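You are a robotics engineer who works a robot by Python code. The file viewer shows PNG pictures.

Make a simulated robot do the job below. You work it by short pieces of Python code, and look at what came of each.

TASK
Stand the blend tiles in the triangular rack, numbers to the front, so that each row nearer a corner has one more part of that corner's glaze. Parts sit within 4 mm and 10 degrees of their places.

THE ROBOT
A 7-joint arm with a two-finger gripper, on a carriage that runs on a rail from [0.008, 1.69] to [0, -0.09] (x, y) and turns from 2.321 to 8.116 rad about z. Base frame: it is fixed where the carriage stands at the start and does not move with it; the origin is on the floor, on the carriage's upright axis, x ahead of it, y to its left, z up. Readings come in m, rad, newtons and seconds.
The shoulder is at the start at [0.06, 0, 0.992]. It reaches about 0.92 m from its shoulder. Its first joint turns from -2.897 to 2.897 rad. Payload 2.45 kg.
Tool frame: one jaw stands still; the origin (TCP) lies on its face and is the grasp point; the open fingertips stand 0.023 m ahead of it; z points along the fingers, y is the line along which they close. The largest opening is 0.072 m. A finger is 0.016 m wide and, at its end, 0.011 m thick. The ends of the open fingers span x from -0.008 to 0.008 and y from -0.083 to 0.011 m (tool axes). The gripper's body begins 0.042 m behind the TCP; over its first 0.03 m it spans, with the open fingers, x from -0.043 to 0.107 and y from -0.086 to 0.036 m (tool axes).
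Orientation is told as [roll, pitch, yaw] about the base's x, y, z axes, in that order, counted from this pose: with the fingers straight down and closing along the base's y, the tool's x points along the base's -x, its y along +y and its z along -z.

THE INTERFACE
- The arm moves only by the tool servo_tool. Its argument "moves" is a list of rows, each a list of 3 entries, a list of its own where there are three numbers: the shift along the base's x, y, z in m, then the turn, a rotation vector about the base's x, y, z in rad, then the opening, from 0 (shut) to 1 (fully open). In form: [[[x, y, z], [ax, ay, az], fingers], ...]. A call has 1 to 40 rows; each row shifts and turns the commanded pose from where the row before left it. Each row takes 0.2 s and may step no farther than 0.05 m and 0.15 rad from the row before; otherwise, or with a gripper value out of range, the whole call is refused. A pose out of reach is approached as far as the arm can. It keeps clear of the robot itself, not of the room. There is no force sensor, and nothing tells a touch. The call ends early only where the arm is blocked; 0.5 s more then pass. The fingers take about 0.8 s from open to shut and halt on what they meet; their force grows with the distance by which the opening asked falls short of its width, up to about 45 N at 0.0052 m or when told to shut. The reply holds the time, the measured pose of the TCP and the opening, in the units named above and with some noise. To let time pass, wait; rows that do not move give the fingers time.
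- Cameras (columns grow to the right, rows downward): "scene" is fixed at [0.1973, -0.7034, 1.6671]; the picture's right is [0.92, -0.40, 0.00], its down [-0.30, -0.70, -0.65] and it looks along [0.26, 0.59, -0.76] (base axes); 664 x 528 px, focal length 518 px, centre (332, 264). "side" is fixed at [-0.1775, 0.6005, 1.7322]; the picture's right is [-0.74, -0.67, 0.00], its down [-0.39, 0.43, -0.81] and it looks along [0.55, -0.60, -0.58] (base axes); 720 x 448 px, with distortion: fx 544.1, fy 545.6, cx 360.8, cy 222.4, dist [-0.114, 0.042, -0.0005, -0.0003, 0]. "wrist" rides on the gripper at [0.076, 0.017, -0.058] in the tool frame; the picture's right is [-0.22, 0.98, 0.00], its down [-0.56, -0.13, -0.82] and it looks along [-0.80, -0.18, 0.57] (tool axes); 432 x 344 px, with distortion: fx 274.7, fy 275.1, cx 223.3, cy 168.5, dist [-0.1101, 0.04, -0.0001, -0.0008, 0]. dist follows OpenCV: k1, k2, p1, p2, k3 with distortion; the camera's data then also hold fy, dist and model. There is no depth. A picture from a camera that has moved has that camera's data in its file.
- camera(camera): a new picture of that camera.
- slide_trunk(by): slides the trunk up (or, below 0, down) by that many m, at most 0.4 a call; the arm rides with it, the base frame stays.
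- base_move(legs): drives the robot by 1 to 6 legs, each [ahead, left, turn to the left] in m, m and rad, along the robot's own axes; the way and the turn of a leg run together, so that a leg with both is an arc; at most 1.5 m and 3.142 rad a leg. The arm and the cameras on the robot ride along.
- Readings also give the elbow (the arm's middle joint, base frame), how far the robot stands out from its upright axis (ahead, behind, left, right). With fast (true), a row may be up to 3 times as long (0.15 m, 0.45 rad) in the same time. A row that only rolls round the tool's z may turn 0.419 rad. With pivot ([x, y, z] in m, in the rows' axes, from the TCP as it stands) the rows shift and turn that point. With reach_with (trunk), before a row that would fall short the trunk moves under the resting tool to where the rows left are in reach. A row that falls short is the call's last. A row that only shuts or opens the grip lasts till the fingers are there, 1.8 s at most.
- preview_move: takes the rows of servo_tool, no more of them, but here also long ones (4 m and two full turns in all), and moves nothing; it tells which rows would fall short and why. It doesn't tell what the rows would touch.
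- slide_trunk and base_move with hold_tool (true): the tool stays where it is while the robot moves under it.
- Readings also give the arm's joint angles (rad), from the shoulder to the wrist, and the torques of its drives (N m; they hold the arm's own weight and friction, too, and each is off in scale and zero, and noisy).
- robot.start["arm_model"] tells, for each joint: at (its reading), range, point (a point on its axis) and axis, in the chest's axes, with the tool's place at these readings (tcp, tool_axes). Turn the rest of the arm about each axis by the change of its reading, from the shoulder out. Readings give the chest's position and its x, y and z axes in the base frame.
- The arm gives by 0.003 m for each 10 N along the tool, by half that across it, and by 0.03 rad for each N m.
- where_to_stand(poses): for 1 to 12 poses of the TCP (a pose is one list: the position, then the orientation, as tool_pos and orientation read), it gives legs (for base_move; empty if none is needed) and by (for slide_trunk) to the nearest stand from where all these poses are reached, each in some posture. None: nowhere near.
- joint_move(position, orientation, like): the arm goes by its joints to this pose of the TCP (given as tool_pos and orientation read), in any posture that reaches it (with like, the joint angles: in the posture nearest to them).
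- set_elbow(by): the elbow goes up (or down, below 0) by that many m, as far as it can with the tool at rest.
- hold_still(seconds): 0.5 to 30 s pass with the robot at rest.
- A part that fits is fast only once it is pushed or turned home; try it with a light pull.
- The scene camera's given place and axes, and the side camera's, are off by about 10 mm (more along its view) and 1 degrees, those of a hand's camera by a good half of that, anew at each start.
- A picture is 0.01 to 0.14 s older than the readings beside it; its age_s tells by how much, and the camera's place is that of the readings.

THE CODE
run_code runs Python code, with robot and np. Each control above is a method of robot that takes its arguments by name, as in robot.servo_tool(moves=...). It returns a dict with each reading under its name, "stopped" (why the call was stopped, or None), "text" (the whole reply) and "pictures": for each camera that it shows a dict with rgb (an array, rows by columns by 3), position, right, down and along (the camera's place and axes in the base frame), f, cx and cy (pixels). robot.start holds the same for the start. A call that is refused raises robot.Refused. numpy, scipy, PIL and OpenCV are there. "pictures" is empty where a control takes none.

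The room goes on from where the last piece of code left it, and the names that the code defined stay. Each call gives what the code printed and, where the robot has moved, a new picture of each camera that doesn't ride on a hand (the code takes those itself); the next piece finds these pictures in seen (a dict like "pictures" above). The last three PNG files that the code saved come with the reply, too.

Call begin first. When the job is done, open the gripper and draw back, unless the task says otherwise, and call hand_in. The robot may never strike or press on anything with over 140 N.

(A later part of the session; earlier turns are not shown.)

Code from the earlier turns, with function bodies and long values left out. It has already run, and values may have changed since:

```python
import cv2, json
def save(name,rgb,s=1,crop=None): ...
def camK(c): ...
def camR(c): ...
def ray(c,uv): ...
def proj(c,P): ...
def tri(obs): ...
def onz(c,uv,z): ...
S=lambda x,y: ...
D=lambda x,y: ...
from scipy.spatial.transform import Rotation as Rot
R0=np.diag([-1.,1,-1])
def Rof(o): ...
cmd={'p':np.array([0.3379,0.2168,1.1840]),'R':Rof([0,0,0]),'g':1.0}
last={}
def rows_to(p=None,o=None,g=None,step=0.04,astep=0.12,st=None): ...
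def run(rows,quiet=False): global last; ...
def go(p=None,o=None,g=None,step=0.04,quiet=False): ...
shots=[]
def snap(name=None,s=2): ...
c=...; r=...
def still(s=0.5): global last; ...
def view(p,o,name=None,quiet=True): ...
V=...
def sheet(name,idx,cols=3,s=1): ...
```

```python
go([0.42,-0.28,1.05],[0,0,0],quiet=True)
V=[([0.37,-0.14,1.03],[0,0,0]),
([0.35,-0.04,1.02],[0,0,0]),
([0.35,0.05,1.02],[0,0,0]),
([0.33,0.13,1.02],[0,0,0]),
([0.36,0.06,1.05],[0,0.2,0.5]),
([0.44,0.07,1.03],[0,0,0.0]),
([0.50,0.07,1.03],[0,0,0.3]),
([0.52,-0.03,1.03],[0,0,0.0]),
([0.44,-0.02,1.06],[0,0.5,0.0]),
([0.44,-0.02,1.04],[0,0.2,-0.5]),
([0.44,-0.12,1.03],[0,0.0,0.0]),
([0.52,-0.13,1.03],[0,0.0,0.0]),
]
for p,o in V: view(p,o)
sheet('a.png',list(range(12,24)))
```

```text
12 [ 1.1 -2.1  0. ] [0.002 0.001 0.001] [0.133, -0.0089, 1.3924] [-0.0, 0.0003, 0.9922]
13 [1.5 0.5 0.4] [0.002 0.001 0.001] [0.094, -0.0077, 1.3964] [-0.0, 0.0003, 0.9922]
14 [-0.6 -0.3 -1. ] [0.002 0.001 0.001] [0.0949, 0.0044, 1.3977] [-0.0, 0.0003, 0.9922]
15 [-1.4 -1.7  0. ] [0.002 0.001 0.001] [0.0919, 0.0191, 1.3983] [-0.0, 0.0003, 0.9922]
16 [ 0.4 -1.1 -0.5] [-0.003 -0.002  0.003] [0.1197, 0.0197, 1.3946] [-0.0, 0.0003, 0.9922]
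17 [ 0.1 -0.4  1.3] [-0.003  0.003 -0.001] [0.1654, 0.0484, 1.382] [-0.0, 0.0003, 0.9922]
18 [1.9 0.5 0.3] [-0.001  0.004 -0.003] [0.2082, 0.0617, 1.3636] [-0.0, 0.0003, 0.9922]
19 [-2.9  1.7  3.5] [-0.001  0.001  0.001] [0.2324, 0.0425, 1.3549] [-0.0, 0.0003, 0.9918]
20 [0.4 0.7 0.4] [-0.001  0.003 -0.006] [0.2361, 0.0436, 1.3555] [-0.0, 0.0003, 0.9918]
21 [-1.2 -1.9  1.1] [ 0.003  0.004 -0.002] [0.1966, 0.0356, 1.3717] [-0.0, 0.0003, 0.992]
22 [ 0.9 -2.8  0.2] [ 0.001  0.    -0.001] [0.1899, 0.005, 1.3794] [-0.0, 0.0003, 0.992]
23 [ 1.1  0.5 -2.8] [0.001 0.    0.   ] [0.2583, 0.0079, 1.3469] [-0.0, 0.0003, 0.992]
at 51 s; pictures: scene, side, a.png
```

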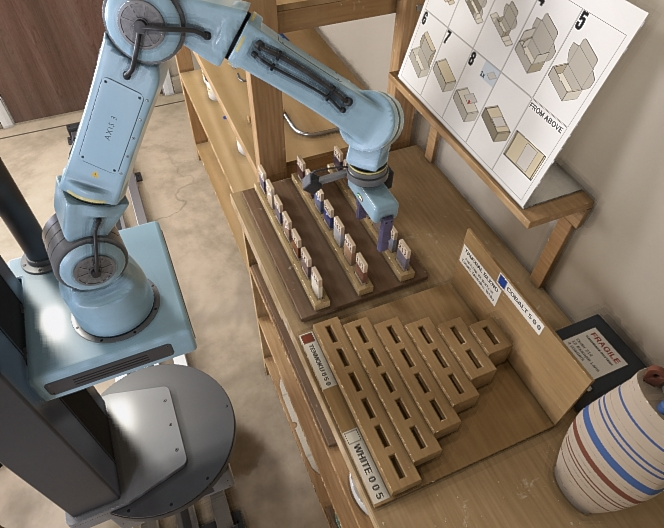

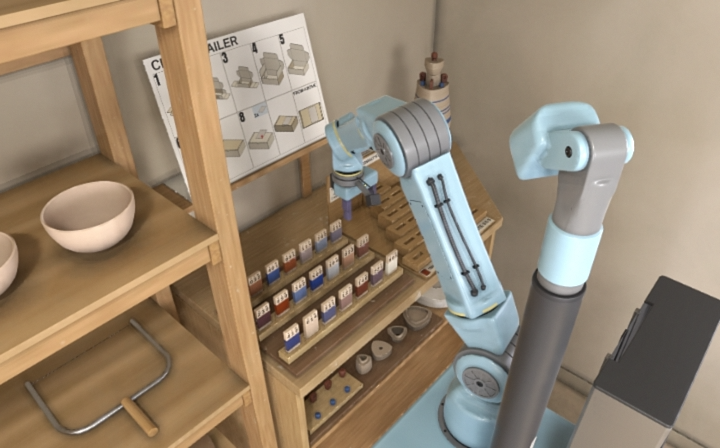

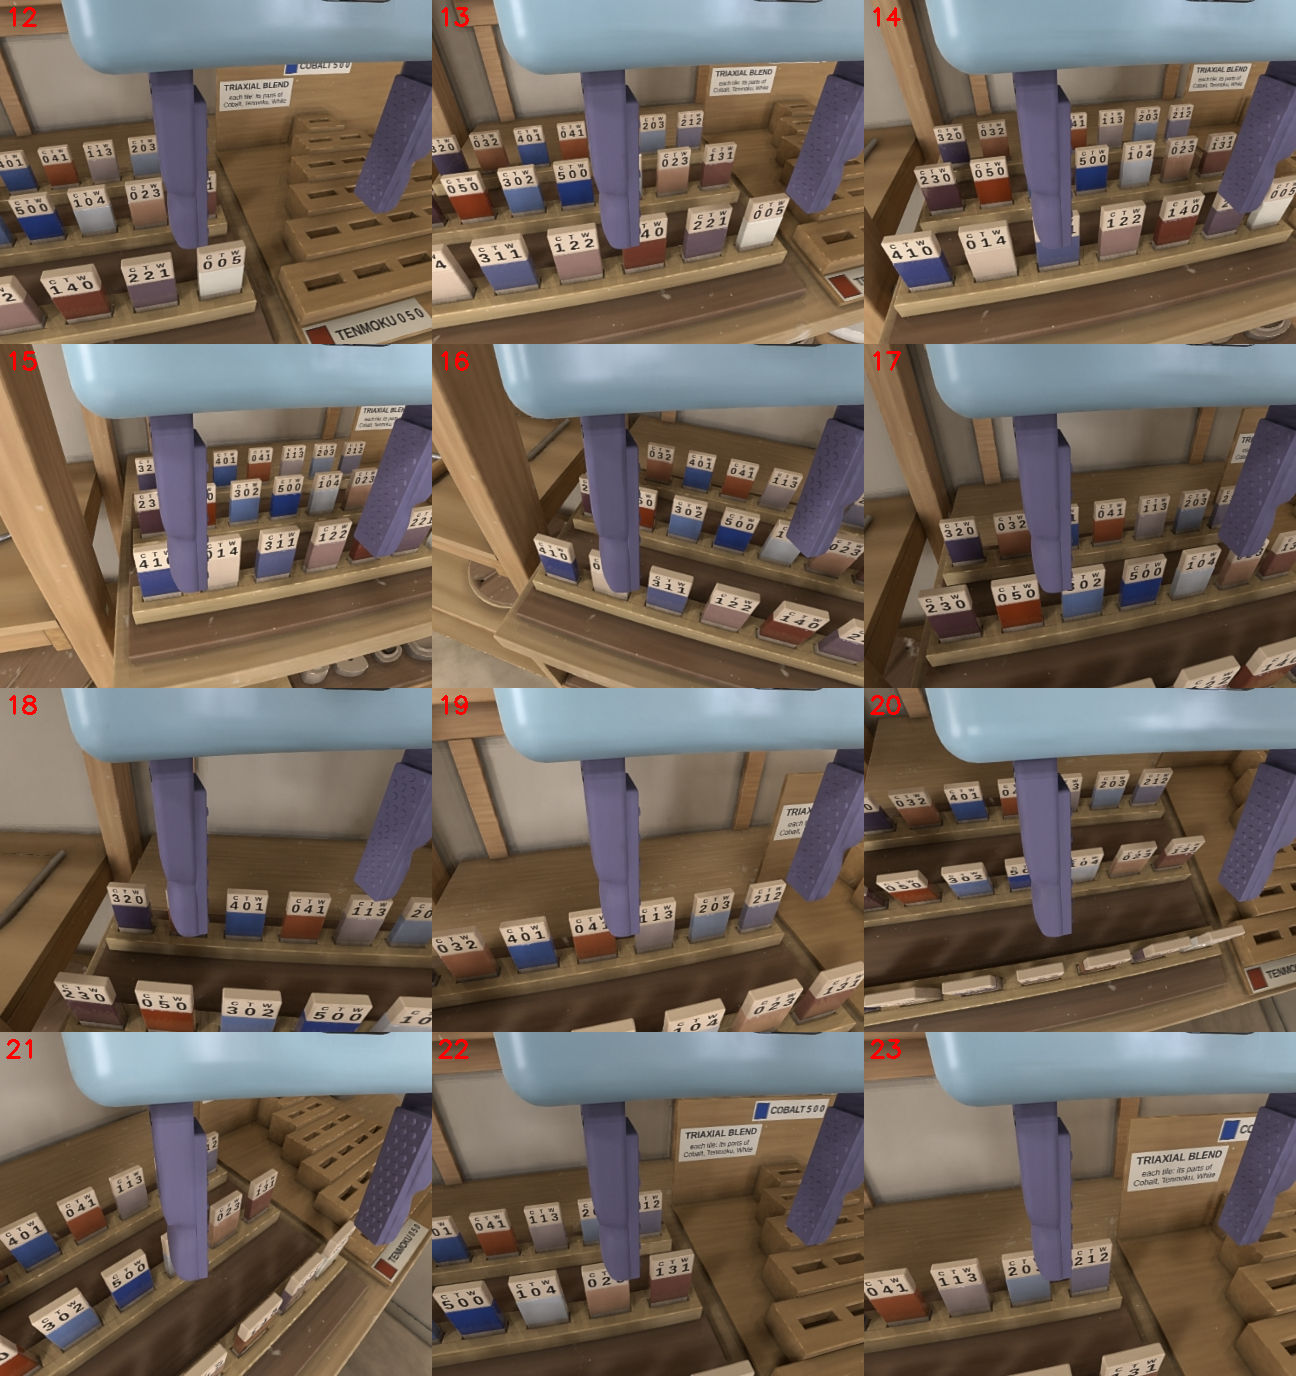

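```python
import pickle
from scipy.optimize import least_squares
from scipy.sparse import lil_matrix
pickle.dump(shots,open('shots.pkl','wb'))
W,H=432,344
# gripper mask (in flipped picture coords), open gripper
mf=np.full((H,W),255,np.uint8)
cv2.fillPoly(mf,[np.array([(55,0),(432,0),(432,68),(215,76),(215,255),(165,255),(143,80),(95,80),(66,55)])],0)
cv2.fillPoly(mf,[np.array([(395,60),(432,60),(432,175),(400,220),(372,220),(347,195)])],0)
mask0=mf[::-1,::-1].copy()
sift=cv2.SIFT_create(contrastThreshold=0.015)
feats=[]
for c in shots:
    g=cv2.cvtColor(c['rgb'],cv2.COLOR_RGB2GRAY)
    g=cv2.resize(g,None,fx=2,fy=2,interpolation=cv2.INTER_CUBIC)
    k,d=sift.detectAndCompute(g,cv2.resize(mask0,None,fx=2,fy=2,interpolation=cv2.INTER_NEAREST))
    uv=(np.array([p.pt for p in k])-0.25+.5)/2-.5
    sz=np.array([p.size for p in k])/2
    ok=sz<10
    d=np.sqrt(d/d.sum(1,keepdims=True))
    feats.append((uv[ok],d[ok],ray(c,uv[ok])))
print([len(f[0]) for f in feats])
edges=[]
for i in range(len(shots)):
  for j in range(i+1,len(shots)):
    oi,oj=shots[i]['position'],shots[j]['position'];b=oj-oi
    if np.linalg.norm(b)>0.25: continue
    vi,vj=feats[i][2],feats[j][2]
    n=np.cross(b,vi);n/=np.linalg.norm(n,axis=1,keepdims=True)
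    e=np.abs(n@vj.T)
    Dm=np.sqrt(np.maximum(0,2-2*feats[i][1]@feats[j][1].T))
    Dm[e>0.035]=9
    a=Dm.argmin(1);s=np.sort(Dm,1)
    for k in range(len(a)):
        if s[k,0]<0.42 and s[k,0]<0.75*s[k,1] and Dm[:,a[k]].argmin()==k:
            P,res=tri([(shots[i],feats[i][0][k]),(shots[j],feats[j][0][a[k]])])
            if 0.33<P[0]<0.9 and 0.85<P[2]<1.1: edges.append((i,k,j,a[k],P))
print(len(edges))
Rn=np.array([[-0.22,0.98,0],[-0.56,-0.13,-0.82],[-0.80,-0.18,0.57]])
c=shots[0]
for c in shots[:6]:
    Rt=Rof(c['to']);print(np.round(Rt.T@(c['position']-c['tp']),4),np.round(camR(c)@Rt,4).tolist())
```

```text
[1188, 1162, 1187, 1083, 1133, 997, 1304, 1227, 930, 855, 1347, 851, 1911, 2160, 1940, 1646, 1771, 1399, 1009, 1267, 1858, 1766, 1523, 1215]
12019
[ 0.0758  0.0179 -0.0564] [[-0.2188, 0.9758, -0.0009], [-0.5581, -0.1259, -0.8203], [-0.8005, -0.1789, 0.5721]]
[ 0.0764  0.016  -0.0585] [[-0.2193, 0.9757, -0.0002], [-0.5584, -0.1258, -0.8201], [-0.8001, -0.1797, 0.5724]]
[ 0.0762  0.0177 -0.0574] [[-0.2206, 0.9754, -0.0003], [-0.5607, -0.1271, -0.8181], [-0.798, -0.1802, 0.5751]]
[ 0.076   0.0174 -0.0572] [[-0.218, 0.976, 0.0008], [-0.5602, -0.1244, -0.819], [-0.7992, -0.1789, 0.5738]]
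[ 0.0759  0.0169 -0.0569] [[-0.2173, 0.9761, 0.0013], [-0.5604, -0.1236, -0.8189], [-0.7992, -0.1787, 0.5739]]
[ 0.0761  0.0176 -0.0576] [[-0.2154, 0.9765, -0.0024], [-0.5605, -0.1256, -0.8185], [-0.7996, -0.175, 0.5745]]
at 51 s; pictures: none, as the robot has not moved
```

```python
# tracks by union-find
par={}
def fnd(a):
    while par.setdefault(a,a)!=a:
        par[a]=par[par[a]];a=par[a]
    return a
for i,k,j,l,P in edges: par[fnd((i,k))]=fnd((j,int(l)))
tr={}
for a in list(par): tr.setdefault(fnd(a),[]).append(a)
tracks=[]
for t in tr.values():
    if len(t)<3 or len(set(a[0] for a in t))<len(t): continue
    P,res=tri([(shots[i],feats[i][0][k]) for i,k in t])
    if np.abs(res).max()<9: tracks.append((P,[(i,feats[i][0][k]) for i,k in t]))
print(len(tracks),sum(len(t[1]) for t in tracks))
K,dist=camK(shots[0])
def undist(uv): return cv2.undistortPointsIter(np.array(uv,float).reshape(-1,1,2),K,dist,None,None,(3,50,1e-9)).reshape(-1,2)
def orth(M):
    u,s,v=np.linalg.svd(M);return u@v
def BA(tracks,Rc,pc,sp=0.0006,sr=0.002,it=12,he=True,verbose=True):
    # Rc: cam->world nominal, pc. model: R=Rc*exp(h_r)*exp(d_r), p=pc+Rc*h_t+d_t
    N=len(Rc);X=np.array([t[0] for t in tracks])
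    ci=np.array([i for t in tracks for i,_ in t[1]]);pi=np.array([n for n,t in enumerate(tracks) for _ in t[1]])
    xy=undist([uv for t in tracks for _,uv in t[1]])
    th=np.zeros(6+6*N)
    def poses(th):
        d=th[6:].reshape(N,6)
        return Rc@Rot.from_rotvec(th[:3]).as_matrix()@Rot.from_rotvec(d[:,:3]).as_matrix(),pc+Rc@th[3:6]+d[:,3:]
    def res(th,X):
        R,p=poses(th);Q=np.einsum('nji,nj->ni',R[ci],X[pi]-p[ci]);return (Q[:,:2]/Q[:,2:]-xy)*275
    import scipy.sparse as sp_, scipy.sparse.linalg as sl
    M=len(ci)
    pw=np.r_[[1/0.02]*3,[1/0.01]*3,np.tile([1/sr]*3+[1/sp]*3,N)]
    for k in range(it):
        r=res(th,X);e=np.linalg.norm(r,axis=1)
        s=max(0.4,4*0.6**k);wt=1/np.sqrt(1+(e/s)**2)/0.35
        rows=[];cols=[];vals=[]
        def add(dr,col):
            for a in range(2): rows.append(np.arange(M)*2+a);cols.append(col);vals.append(dr[:,a]*wt)
        for a in range(6):
            t=th.copy();t[a]+=1e-6;add((res(t,X)-r)/1e-6,np.full(M,a))
            t=th.copy();t[6+a::6]+=1e-6;add((res(t,X)-r)/1e-6,6+6*ci+a)
        for a in range(3):
            Y=X.copy();Y[:,a]+=1e-6;add((res(th,Y)-r)/1e-6,len(th)+3*pi+a)
        J=sp_.csr_matrix((np.concatenate(vals),(np.concatenate(rows),np.concatenate(cols))),shape=(2*M,len(th)+X.size))
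        A=J.T@J+sp_.diags(np.r_[pw**2,np.full(X.size,1.)]);g=J.T@(r*wt[:,None]).ravel()+np.r_[pw**2*th,np.zeros(X.size)]
        dx=-sl.spsolve(A.tocsc(),g);th+=dx[:len(th)];X=X+dx[len(th):].reshape(-1,3)
    e=np.linalg.norm(res(th,X),axis=1)
    d=th[6:].reshape(N,6)
    if verbose: print('med',np.median(e),'he',np.round(th[:6]*1e3,1),'rms d rot mrad',np.round(d[:,:3].std(0)*1e3,2),'pos mm',np.round(d[:,3:].std(0)*1e3,2))
    return th,X,poses(th),e
RcA=np.array([orth(camR(c)).T for c in shots]);pcA=np.array([c['position'] for c in shots])
Rtc=orth(np.mean([Rof(c['to']).T@R for c,R in zip(shots,RcA)],0));ptc=np.mean([Rof(c['to']).T@(c['position']-c['tp']) for c in shots],0)
print(Rtc,ptc)
RcB=np.array([Rof(c['to'])@Rtc for c in shots]);pcB=np.array([c['tp']+Rof(c['to'])@ptc for c in shots])
RcC=np.array([c['cmd']['R']@Rtc for c in shots]);pcC=np.array([c['cmd']['p']+c['cmd']['R']@ptc for c in shots])
oA=BA(tracks,RcA,pcA);oB=BA(tracks,RcB,pcB);oC=BA(tracks,RcC,pcC)
print(np.round(oA[0][6:].reshape(-1,6)*1e3,1))
```

```text
1274 5197
[[-2.17953027e-01 -5.59895089e-01 -7.99383492e-01]
 [ 9.75959260e-01 -1.25048969e-01 -1.78511281e-01]
 [-1.44913892e-05 -8.19072796e-01  5.73689598e-01]] [ 0.07586311  0.01741973 -0.05738717]
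med 0.17136328555399627 he [ 4.6  4.6  1.3 -1.9  0.4  3.8] rms d rot mrad [0.98 1.01 0.94] pos mm [0.53 0.59 0.45]
med 0.17036878586369866 he [ 4.2  4.6  0.7 -0.8  1.3  3.1] rms d rot mrad [0.69 0.99 1.49] pos mm [0.54 0.49 0.47]
med 0.17476838725689173 he [ 7.6  4.6  1.2 -1.6  1.7  4.1] rms d rot mrad [1.1  1.91 1.65] pos mm [1.05 0.95 1.04]
[[ 1.4  0.7 -0.5 -0.4  0.2  0.5]
 [ 0.2  1.9 -0.2  0.8 -0.2 -0.2]
 [-2.2  0.1 -0.1  0.   0.2 -0.1]
 [-1.2 -1.   2.4  0.2  0.1  0. ]
 [-0.4 -0.5 -1.3  0.1  0.3 -0.3]
 [-0.8 -2.1  0.7  0.9 -0.5 -0.5]
 [-0.8  0.7 -0.3  0.5 -0.7 -0.1]
 [-0.4 -1.7  1.1 -0.7  0.2 -0.4]
 [ 1.2 -0.   0.  -0.4 -0.   0.7]
 [ 0.7  0.3  1.1 -0.4 -1.1 -0.5]
 [-1.3  0.1 -0.3 -0.7  0.1  0.5]
 [ 0.8 -0.5 -0.7 -0.3 -0.6  0.4]
 [ 1.3  2.2 -0.8  0.7  0.3 -0.4]
 [-0.2  0.  -1.4  0.1  0.5 -0.6]
 [-1.7  0.5  0.8  0.4  0.   0.1]
 [ 0.4  1.3  1.1  0.5 -0.4  0.1]
 [ 1.3 -1.2 -1.1 -0.1 -1.2  1.1]
 [-0.5 -0.5  1.2 -0.3 -0.   0. ]
 [ 0.3  1.  -1.2  0.4 -0.1 -0.1]
 [ 1.  -0.4 -0.1  0.1  0.7  0.1]
 [ 0.9 -0.4  0.2 -0.5  1.5  0.7]
 [-0.   0.3 -0.2 -0.9 -0.3 -0.4]
 [-0.1 -0.6 -1.  -0.7 -0.1  0.1]
 [ 0.3 -0.3  0.5  0.8  1.  -0.8]]
at 51 s; pictures: none, as the robot has not moved
```

```python
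RcM=np.array([orth(a+b) for a,b in zip(RcA,RcB)]);pcM=(pcA+pcB)/2
oM=BA(tracks,RcM,pcM,sp=0.0004,sr=0.001,it=15)
HE=oM[0][:6].copy()
def mkcam(c,R,p):
    d=dict(c);d['position']=np.array(p);d['right'],d['down'],d['along']=R.T;return d
cams=[mkcam(c,R,p) for c,R,p in zip(shots,*oM[2])]
print(np.round(oM[0][6:].reshape(-1,6).std(0)*1e3,2))
def savef(name,rgb,s,crop=None): save(name,rgb[::-1,::-1],s,crop)
savef('a.png',shots[8]['rgb'],4,(0,120,340,344))
savef('b.png',shots[5]['rgb'],4,(40,120,400,344))
savef('c.png',shots[12]['rgb'],5,(20,160,290,344))
```

```text
med 0.17084166978346374 he [ 4.3  4.5  1.2 -1.3  0.8  3.4] rms d rot mrad [0.5  0.57 0.91] pos mm [0.39 0.32 0.25]
[0.5  0.57 0.91 0.39 0.32 0.25]
at 51 s; pictures: a.png, b.png, c.png
```

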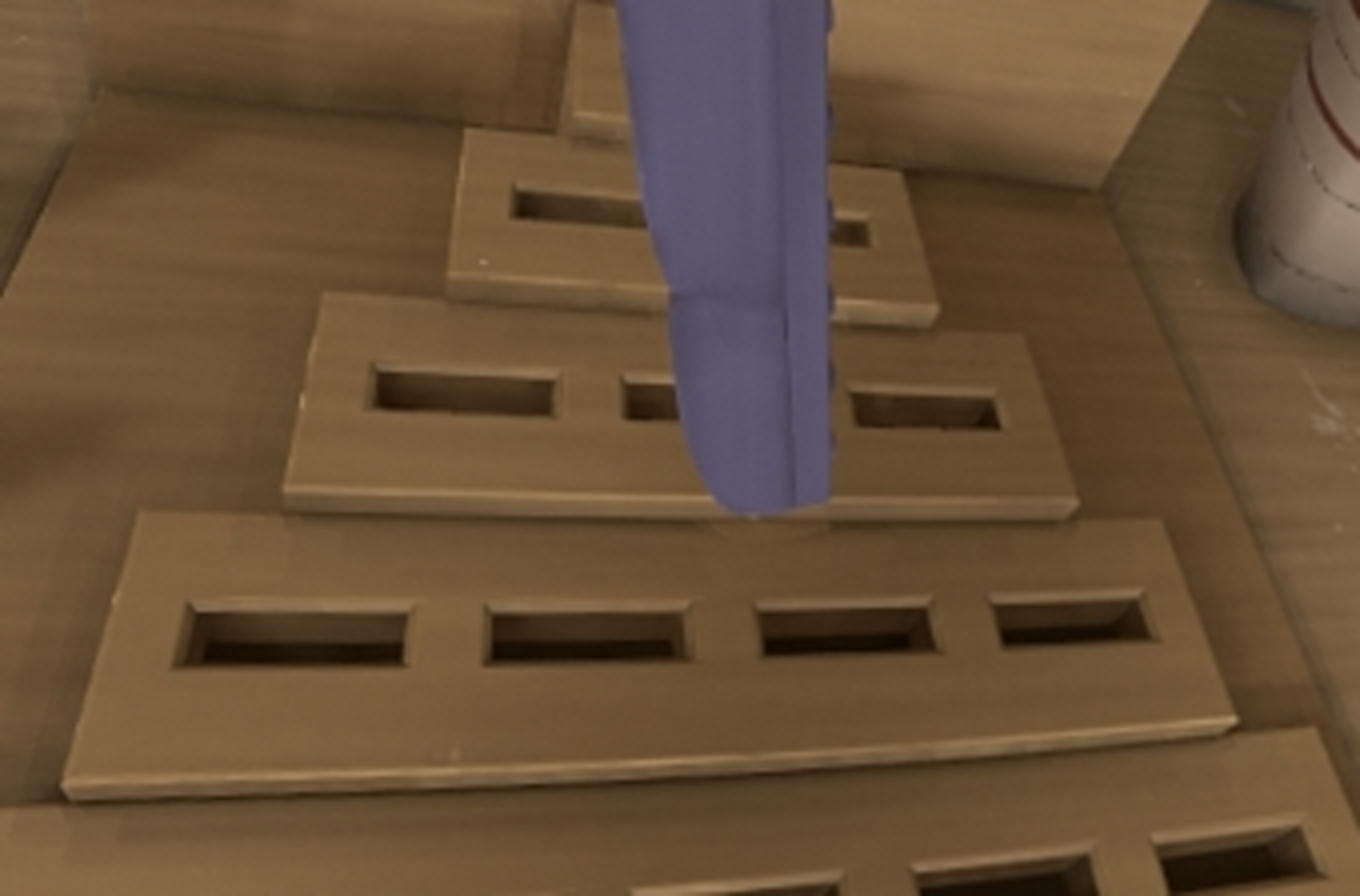

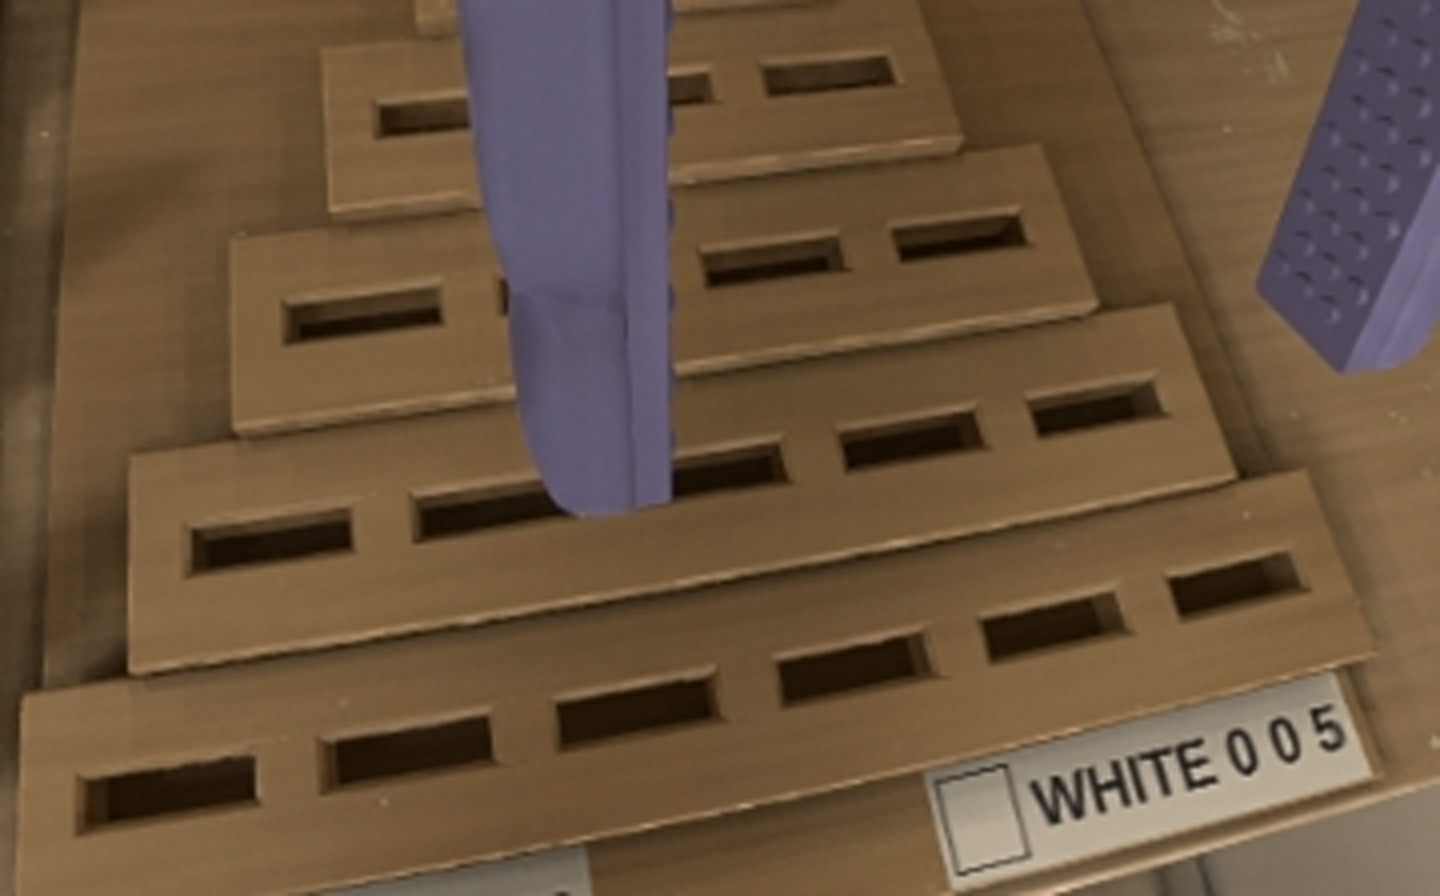

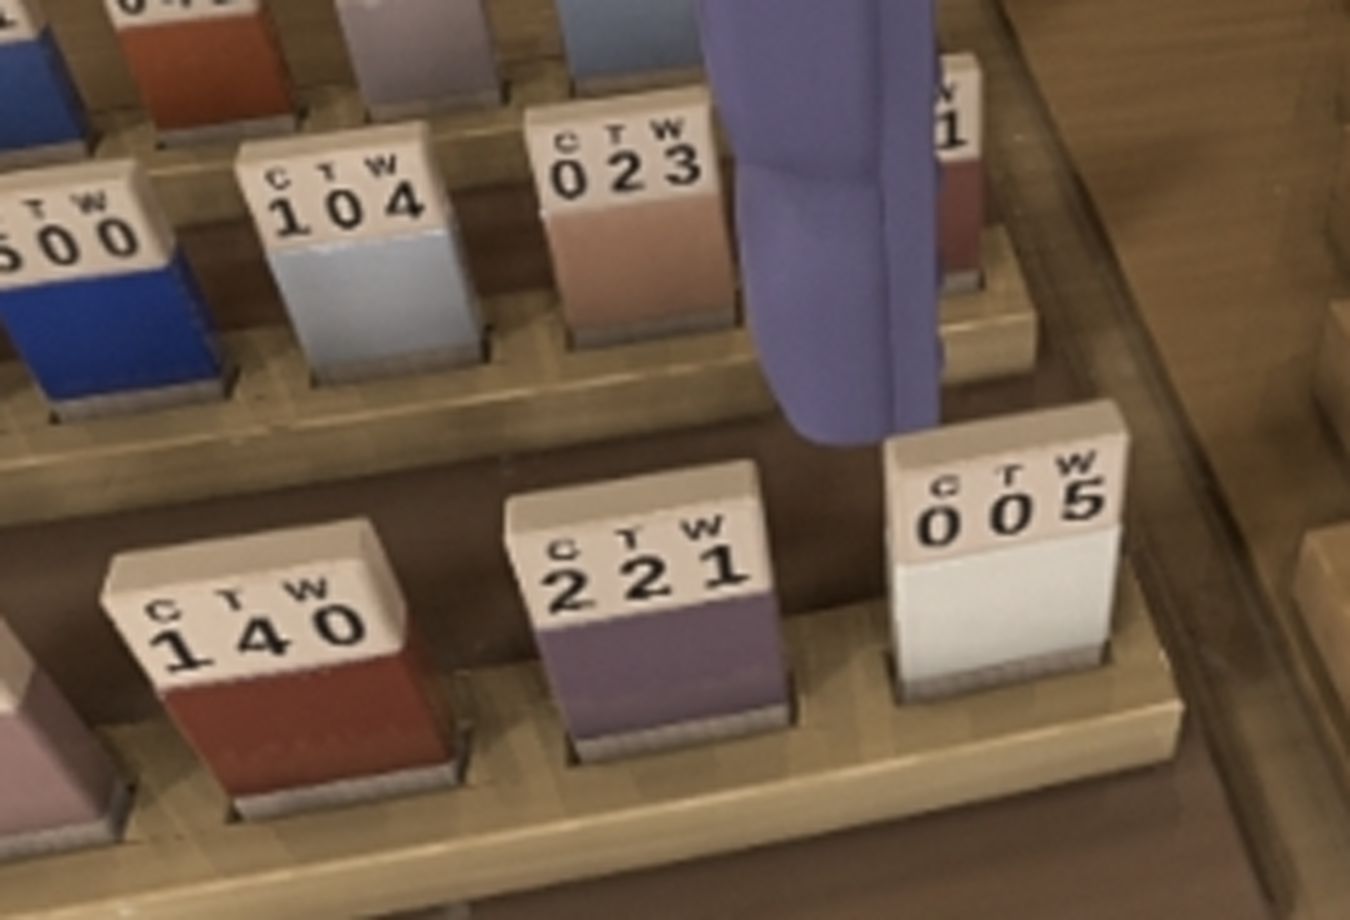

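```python
def F(x,y,s,crop=(0,0)): return np.array([W-1-(crop[0]+(x+.5)/s-.5),H-1-(crop[1]+(y+.5)/s-.5)])
A=lambda x,y:(cams[8],F(x,y,4,(0,120)));B=lambda x,y:(cams[5],F(x,y,4,(40,120)))
np.set_printoptions(precision=4,suppress=True,linewidth=160)
for n,a,b in [('r2s0 far L',(187,599),(281,298)),('r2s0 far R',(416,598),(443,282)),('r2s0 near L',(169,668),(283,346)),('r2s0 near R',(411,667),(445,324)),
 ('r2s3 far L',(987,592),(889,224)),('r2s3 far R',(1145,587),(1024,205)),('r2s3 near R',(1161,641),(1034,244)),('r2s3 near L',(999,648),(896,263)),
 ('r2 step far L',(139,511),(231,239)),('r2 near L',(62,783),(233,430)),('r2 far R',(1161,520),(1041,144)),('r2 near R',(1237,718),(1099,303)),
 ('r3 far L',(322,293),(322,48)),('r3 near L',(283,487),(329,211)),('r3 near R',(1077,497),(962,137)),('r3s2 near R',(1006,431),(903,84))]:
    print(n,*tri([A(*a),B(*b)]))
X=oM[1]
m=(X[:,1]>-0.19)&(X[:,1]<0.19)&(X[:,0]<0.62)&(X[:,2]>0.93)
import matplotlib
matplotlib.use('Agg')
import matplotlib.pyplot as plt
fig,ax=plt.subplots(1,2,figsize=(14,8));ax[0].scatter(X[:,0],X[:,1],c=X[:,2],s=4);ax[0].set_xlim(.33,.8);ax[0].grid();ax[1].scatter(X[:,0],X[:,2],c=X[:,1],s=4);ax[1].set_xlim(.33,.8);ax[1].grid();fig.savefig('a.png')
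```

```text
r2s0 far L [ 0.5079 -0.2885  0.8978] [array([ 0.1, -0.1]), array([-0.1,  0.1])]
r2s0 far R [ 0.4892 -0.3266  0.937 ] [array([-0.3, -0.1]), array([0.2, 0. ])]
r2s0 near L [ 0.4937 -0.2896  0.904 ] [array([ 0., -0.]), array([-0.,  0.])]
r2s0 near R [ 0.4933 -0.3251  0.9046] [array([0.4, 0.2]), array([-0.3, -0.1])]
r2s3 far L [ 0.5099 -0.4371  0.89  ] [array([-0.3, -0.8]), array([0.3, 0.6])]
r2s3 far R [ 0.5095 -0.4751  0.8904] [array([-0.2, -0.4]), array([0.1, 0.3])]
r2s3 near R [ 0.4971 -0.4731  0.892 ] [array([0.1, 0.2]), array([-0. , -0.2])]
r2s3 near L [ 0.4972 -0.4347  0.893 ] [array([-0., -0.]), array([0., 0.])]
r2 step far L [ 0.5267 -0.2763  0.8932] [array([-0.1,  0.1]), array([ 0.1, -0.1])]
r2 near L [ 0.4815 -0.2749  0.8897] [array([ 0.3, -0.8]), array([-0. ,  0.5])]
r2 far R [ 0.5275 -0.4878  0.8882] [array([-0., -0.]), array([0., 0.])]
r2 near R [ 0.4801 -0.4865  0.8893] [array([-0.1, -0.4]), array([0.1, 0.3])]
r3 far L [ 0.5773 -0.3005  0.8954] [array([-0.2,  0. ]), array([ 0.2, -0. ])]
r3 near L [ 0.521  -0.3026  0.9119] [array([ 0.1, -0. ]), array([-0.1,  0. ])]
r3 near R [ 0.5272 -0.4599  0.899 ] [array([-0.2, -0.4]), array([0.2, 0.3])]
r3s2 near R [ 0.5501 -0.4529  0.8906] [array([-0.2, -0.3]), array([0.2, 0.3])]
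Traceback (most recent call last):
  File "code10", line 12, in <module>
    import matplotlib
ModuleNotFoundError: No module named 'matplotlib'
at 51 s; pictures: none, as the robot has not moved
```

```python
def sample(c,P,mask=None):
    sh=P.shape[:-1];uv=proj(c,P.reshape(-1,3)).reshape(*sh,2).astype(np.float32)
    Q=(P-c['position'])@camR(c).T
    im=cv2.remap(c['rgb'],uv[...,0],uv[...,1],cv2.INTER_CUBIC).astype(np.float32)
    m=cv2.remap(mask0 if mask is None else mask,uv[...,0],uv[...,1],cv2.INTER_NEAREST)>0
    m&=(Q[...,2]>0.02)&(np.hypot(Q[...,0],Q[...,1])<1.2*Q[...,2])
    return im,m
def grid(x0,x1,y0,y1,z,d):
    xs=np.arange(x1,x0,-d);ys=np.arange(y1,y0,-d)
    return np.stack(np.broadcast_arrays(xs[:,None],ys[None,:],z),-1)
zs_row=[]
for k in range(6):
    x=0.405+0.048*k;out=[]
    zz=np.arange(0.865,0.93,0.001)
    for z in zz:
        G=grid(x-0.014,x+0.014,-0.382-0.025*(6-k),-0.382+0.025*(6-k),z,0.001)
        I=[];M=[]
        for c in cams[:12]:
            im,m=sample(c,G);g=np.log(im.mean(2)+5)
            if m.sum()>100: I.append(g-np.median(g[m]));M.append(m)
        I=np.array(I);M=np.array(M);mu=(I*M).sum(0)/np.maximum(M.sum(0),1)
        out.append((((I-mu)**2)*M).sum()/(((I)**2)*M).sum())
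    zs_row.append(zz[np.argmin(out)]);print(k,zs_row[-1],min(out))
```

```text
0 0.874 0.11581532944321096
1 0.882 0.10249739711253249
2 0.889 0.10848179679236769
3 0.896 0.07950248704946211
4 0.903 0.07538340619874402
5 0.91 0.07437820773935055
at 51 s; pictures: none, as the robot has not moved
```

```python
d=0.00025
G=grid(0.37,0.69,-0.55,-0.21,0.,d).copy()
kk=np.clip(np.round((G[...,0]-0.405)/0.048),0,5)
G[...,2]=0.8746+0.0071*kk
I=[];M=[]
for c in cams[:12]:
    im,m=sample(c,G);w=m/np.linalg.norm(G-c['position'],axis=-1)**4
    I.append(im*w[...,None]);M.append(w)
ortho=(sum(I)/np.maximum(sum(M),1e-9)[...,None])
o=np.clip(ortho*1.5,0,255).astype(np.uint8).copy()
for x in np.arange(0.38,0.69,0.02):
    v=int(round((0.69-x)/d));cv2.line(o,(0,v),(25,v),(255,255,255));cv2.putText(o,'%.2f'%x,(28,v+4),0,0.45,(255,255,255))
for y in np.arange(-0.54,-0.21,0.02):
    u=int(round((-0.21-y)/d));cv2.line(o,(u,0),(u,25),(255,255,255));cv2.putText(o,'%.2f'%y,(u-20,40),0,0.45,(255,255,255))
save('a.png',o)
```

```text
at 51 s; pictures: a.png
```

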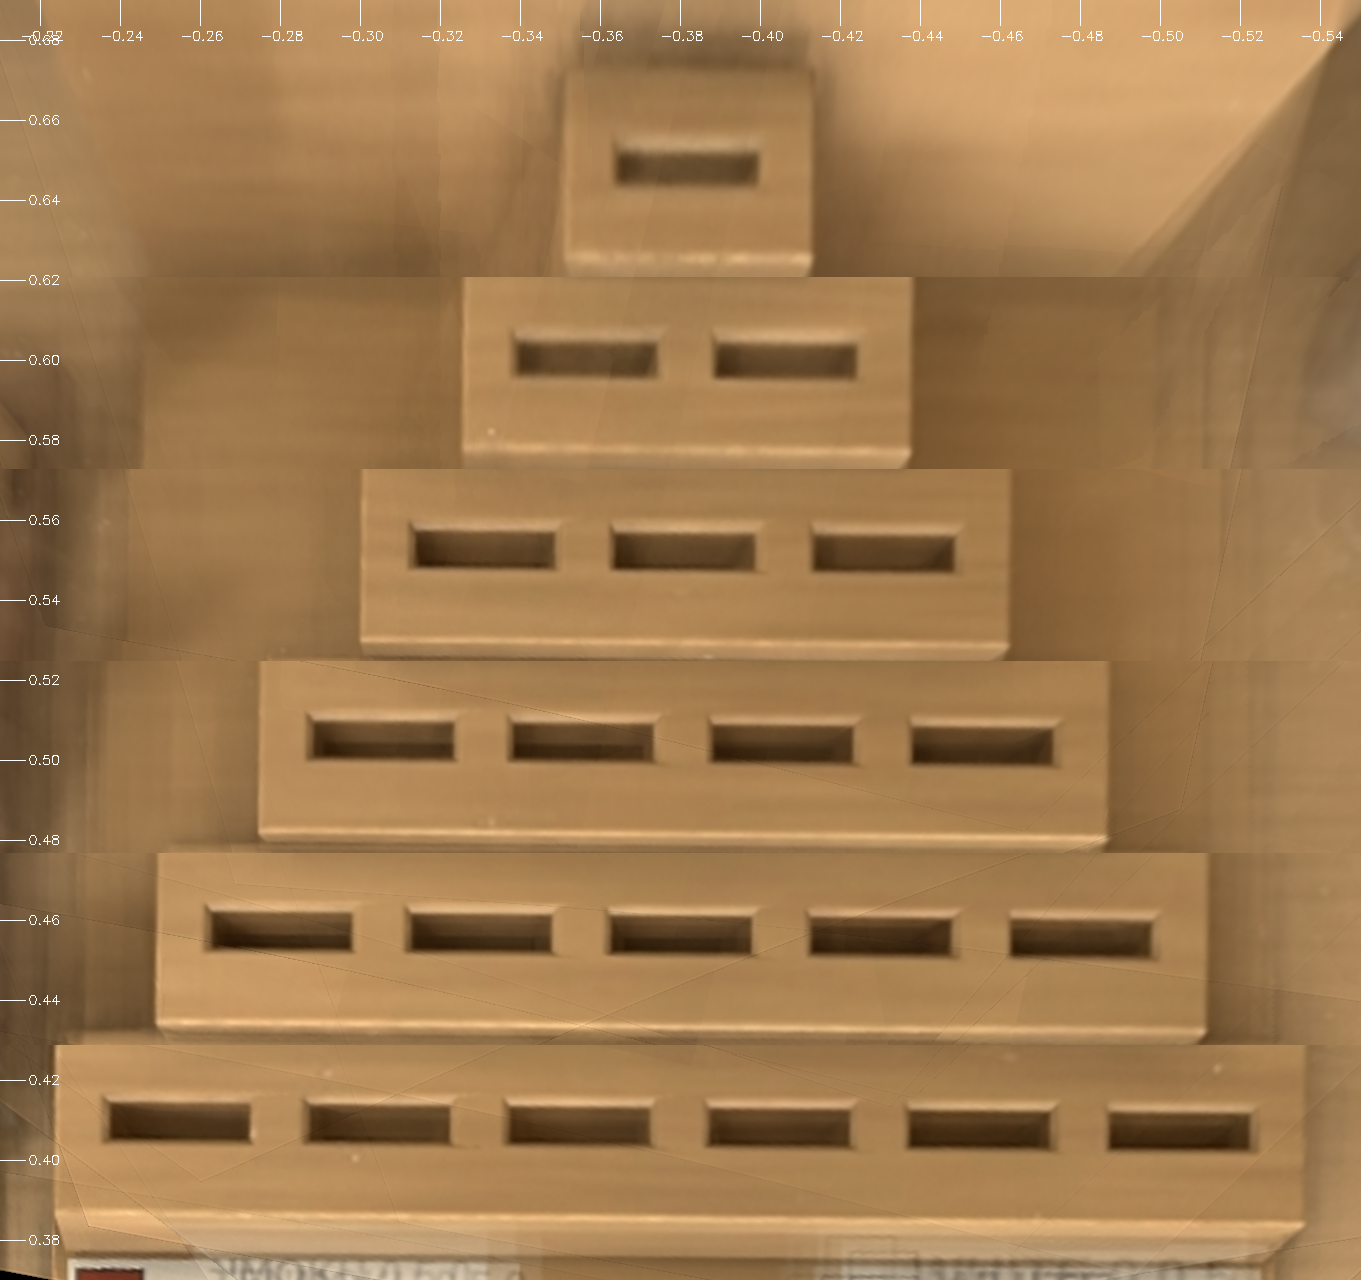

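```python
names=[['410','014','311','122','140','221','005'],['230','050','302','500','104','023','131'],['320','032','401','041','113','203','212']]
m=(X[:,1]>-0.19)&(X[:,1]<0.19)&(X[:,0]<0.62)&(X[:,2]>0.915)
for lo,hi in[(0.38,0.45),(0.46,0.54),(0.55,0.62)]:
    Q=X[m&(X[:,0]>lo)&(X[:,0]<hi)];print(len(Q),np.percentile(Q[:,0],[10,50,90]),np.percentile(Q[:,2],[10,50,90]),np.polyfit(Q[:,1],Q[:,0],1))
def gridv(x,y0,y1,z0,z1,d):
    ys=np.arange(y1,y0,-d);zs=np.arange(z1,z0,-d)
    return np.stack(np.broadcast_arrays(x,ys[None,:],zs[:,None]),-1).astype(float).copy()
outs=[]
for lo,hi,ids in[(0.38,0.45,[12,13,14,15,16]),(0.46,0.54,[12,13,14,16,17,21,22]),(0.55,0.62,[17,18,19,22,23,21])]:
    Q=X[m&(X[:,0]>lo)&(X[:,0]<hi)];pf=np.polyfit(Q[:,1],Q[:,0],1)
    for i in range(3):
        ok=np.abs(np.polyval(pf,Q[:,1])-Q[:,0])<0.002;pf=np.polyfit(Q[ok,1],Q[ok,0],1)
    print(pf)
    G=gridv(0,-0.19,0.17,0.87,0.96,0.00025);G[...,0]=np.polyval(pf,G[...,1])
    I=[];M=[]
    for i in ids:
        c=cams[i];im,mm=sample(c,G);w_=mm/np.linalg.norm(G-c['position'],axis=-1)**6
        I.append(im*w_[...,None]);M.append(w_)
    o=np.clip(sum(I)/np.maximum(sum(M),1e-9)[...,None],0,255).astype(np.uint8).copy()
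    for z in np.arange(0.88,0.96,0.01):
        v=int(round((0.96-z)/0.00025));cv2.line(o,(0,v),(15,v),(255,255,255));cv2.putText(o,'%.2f'%z,(18,v+4),0,0.4,(255,255,255))
    for y in np.arange(-0.18,0.17,0.02):
        u=int(round((0.17-y)/0.00025));cv2.line(o,(u,0),(u,15),(255,255,255));cv2.putText(o,'%.2f'%y,(u-20,28),0,0.4,(255,255,255))
    outs.append(o)
save('a.png',np.vstack(outs))
```

```text
21 [0.4154 0.4163 0.4184] [0.9183 0.9261 0.9355] [0.0042 0.4163]
153 [0.5052 0.5061 0.5072] [0.9192 0.926  0.9349] [0.0041 0.5067]
247 [0.5951 0.596  0.5975] [0.9191 0.9255 0.9345] [0.0026 0.596 ]
[0.0023 0.4161]
[0.0035 0.5061]
[0.0033 0.596 ]
at 51 s; pictures: a.png
```

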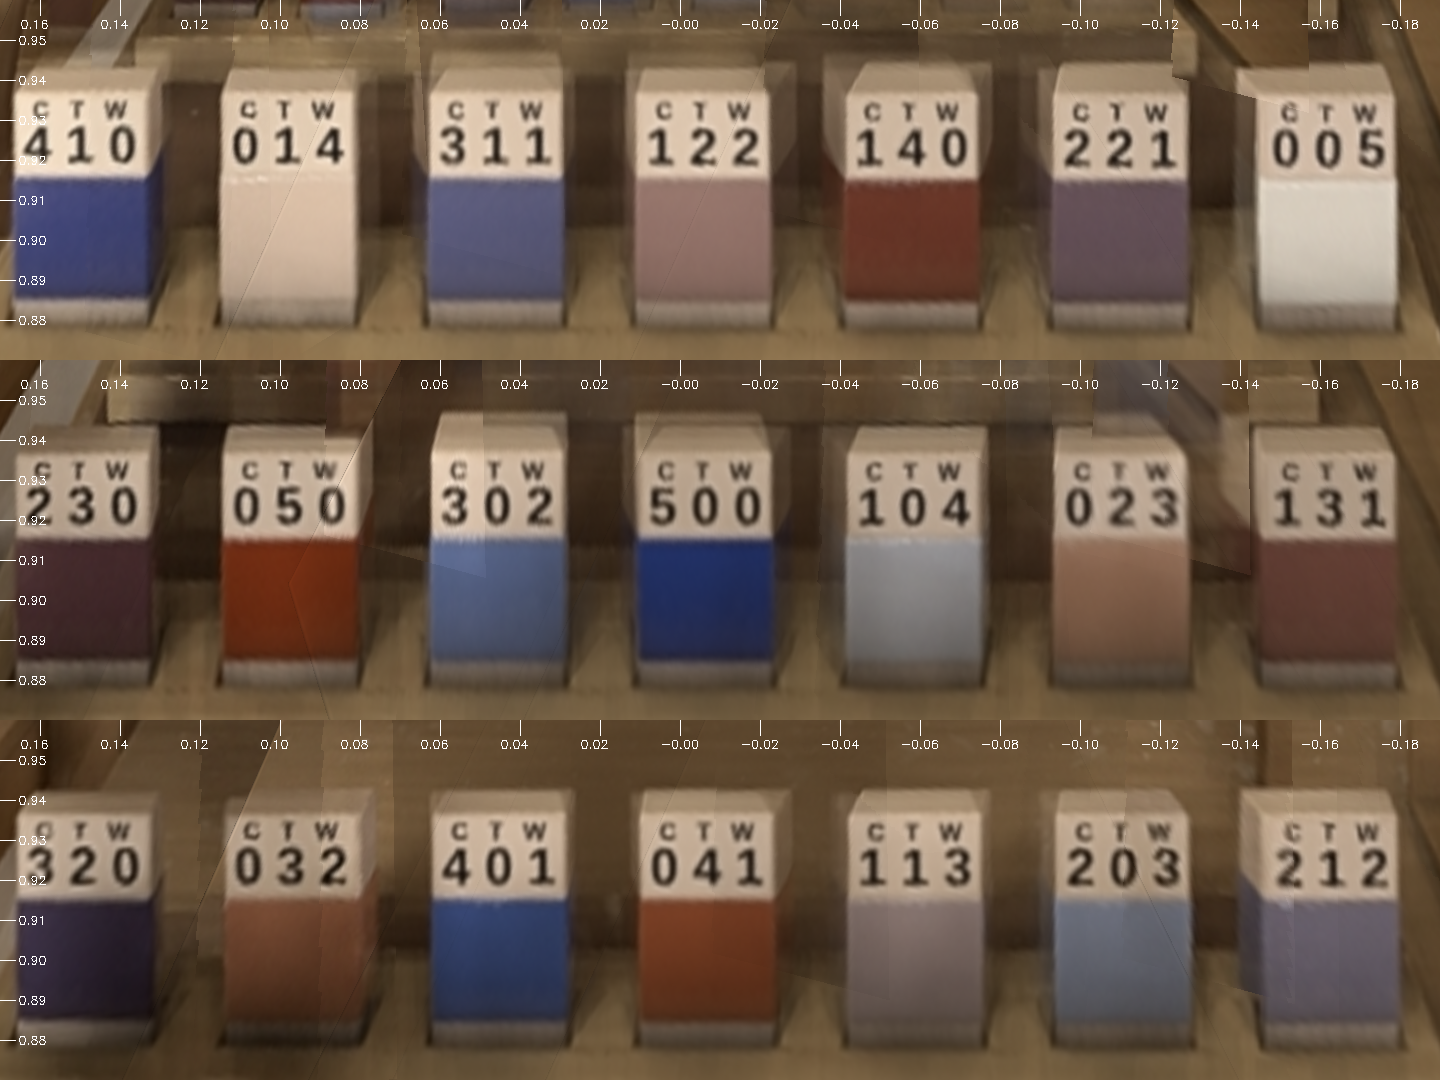

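```python
Rtc2=Rtc@Rot.from_rotvec(HE[:3]).as_matrix();ptc2=ptc+Rtc@HE[3:6]
print(ptc2)
camT=mkcam(shots[0],Rtc2,ptc2)   # camera in the tool frame
def draw(im,c,P,s,crop=(0,0),col=(0,255,0),closed=True):
    uv=proj(c,P);uv=np.c_[W-1-uv[:,0]-crop[0],H-1-uv[:,1]-crop[1]];uv=(uv+.5)*s-.5
    cv2.polylines(im,[np.round(uv*8).astype(np.int32)],closed,col,1,cv2.LINE_AA,3)
def big(c,s,crop=(0,0,W,H)):
    im=np.ascontiguousarray(c['rgb'][::-1,::-1][crop[1]:crop[3],crop[0]:crop[2]])
    return cv2.resize(im,None,fx=s,fy=s,interpolation=cv2.INTER_CUBIC)
cr=(130,50,432,270);im=big(shots[8],4.5,cr)
for y in(0,-0.0721):
    draw(im,camT,[(0.008,y,0.023),(-0.008,y,0.023),(-0.008,y,-0.03),(0.008,y,-0.03)],4.5,cr)
draw(im,camT,[(0.008,0,0.023),(0.008,0.011,0.023),(0.008,0.011,0)],4.5,cr,closed=False)
save('a.png',im)
outs=[]
for x0,ids in[(0.42,[12,13,14,16,20]),(0.51,[17,20,21,22,18,19,23]),(0.60,[18,19,23])]:
    G=grid(x0-0.02,x0+0.02,-0.19,0.17,0.9372,0.00025).copy()
    I=[];M=[]
    for i in ids:
        c=cams[i];im,mm=sample(c,G);w_=mm/np.linalg.norm(G-c['position'],axis=-1)**6
        I.append(im*w_[...,None]);M.append(w_)
    o=np.clip(sum(I)/np.maximum(sum(M),1e-9)[...,None],0,255).astype(np.uint8).copy()
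    for dx in(-0.004,0.004):
        v=int(round((0.02-dx)/0.00025));o[v,::8]=(0,255,0)
    outs.append(o)
save('b.png',np.vstack(outs))
save('c.png',np.hstack([big(shots[15],3,(0,0,220,344)),big(shots[16],3,(0,0,220,344))]))
```

```text
[ 0.073   0.0154 -0.0561]
at 51 s; pictures: a.png, b.png, c.png
```

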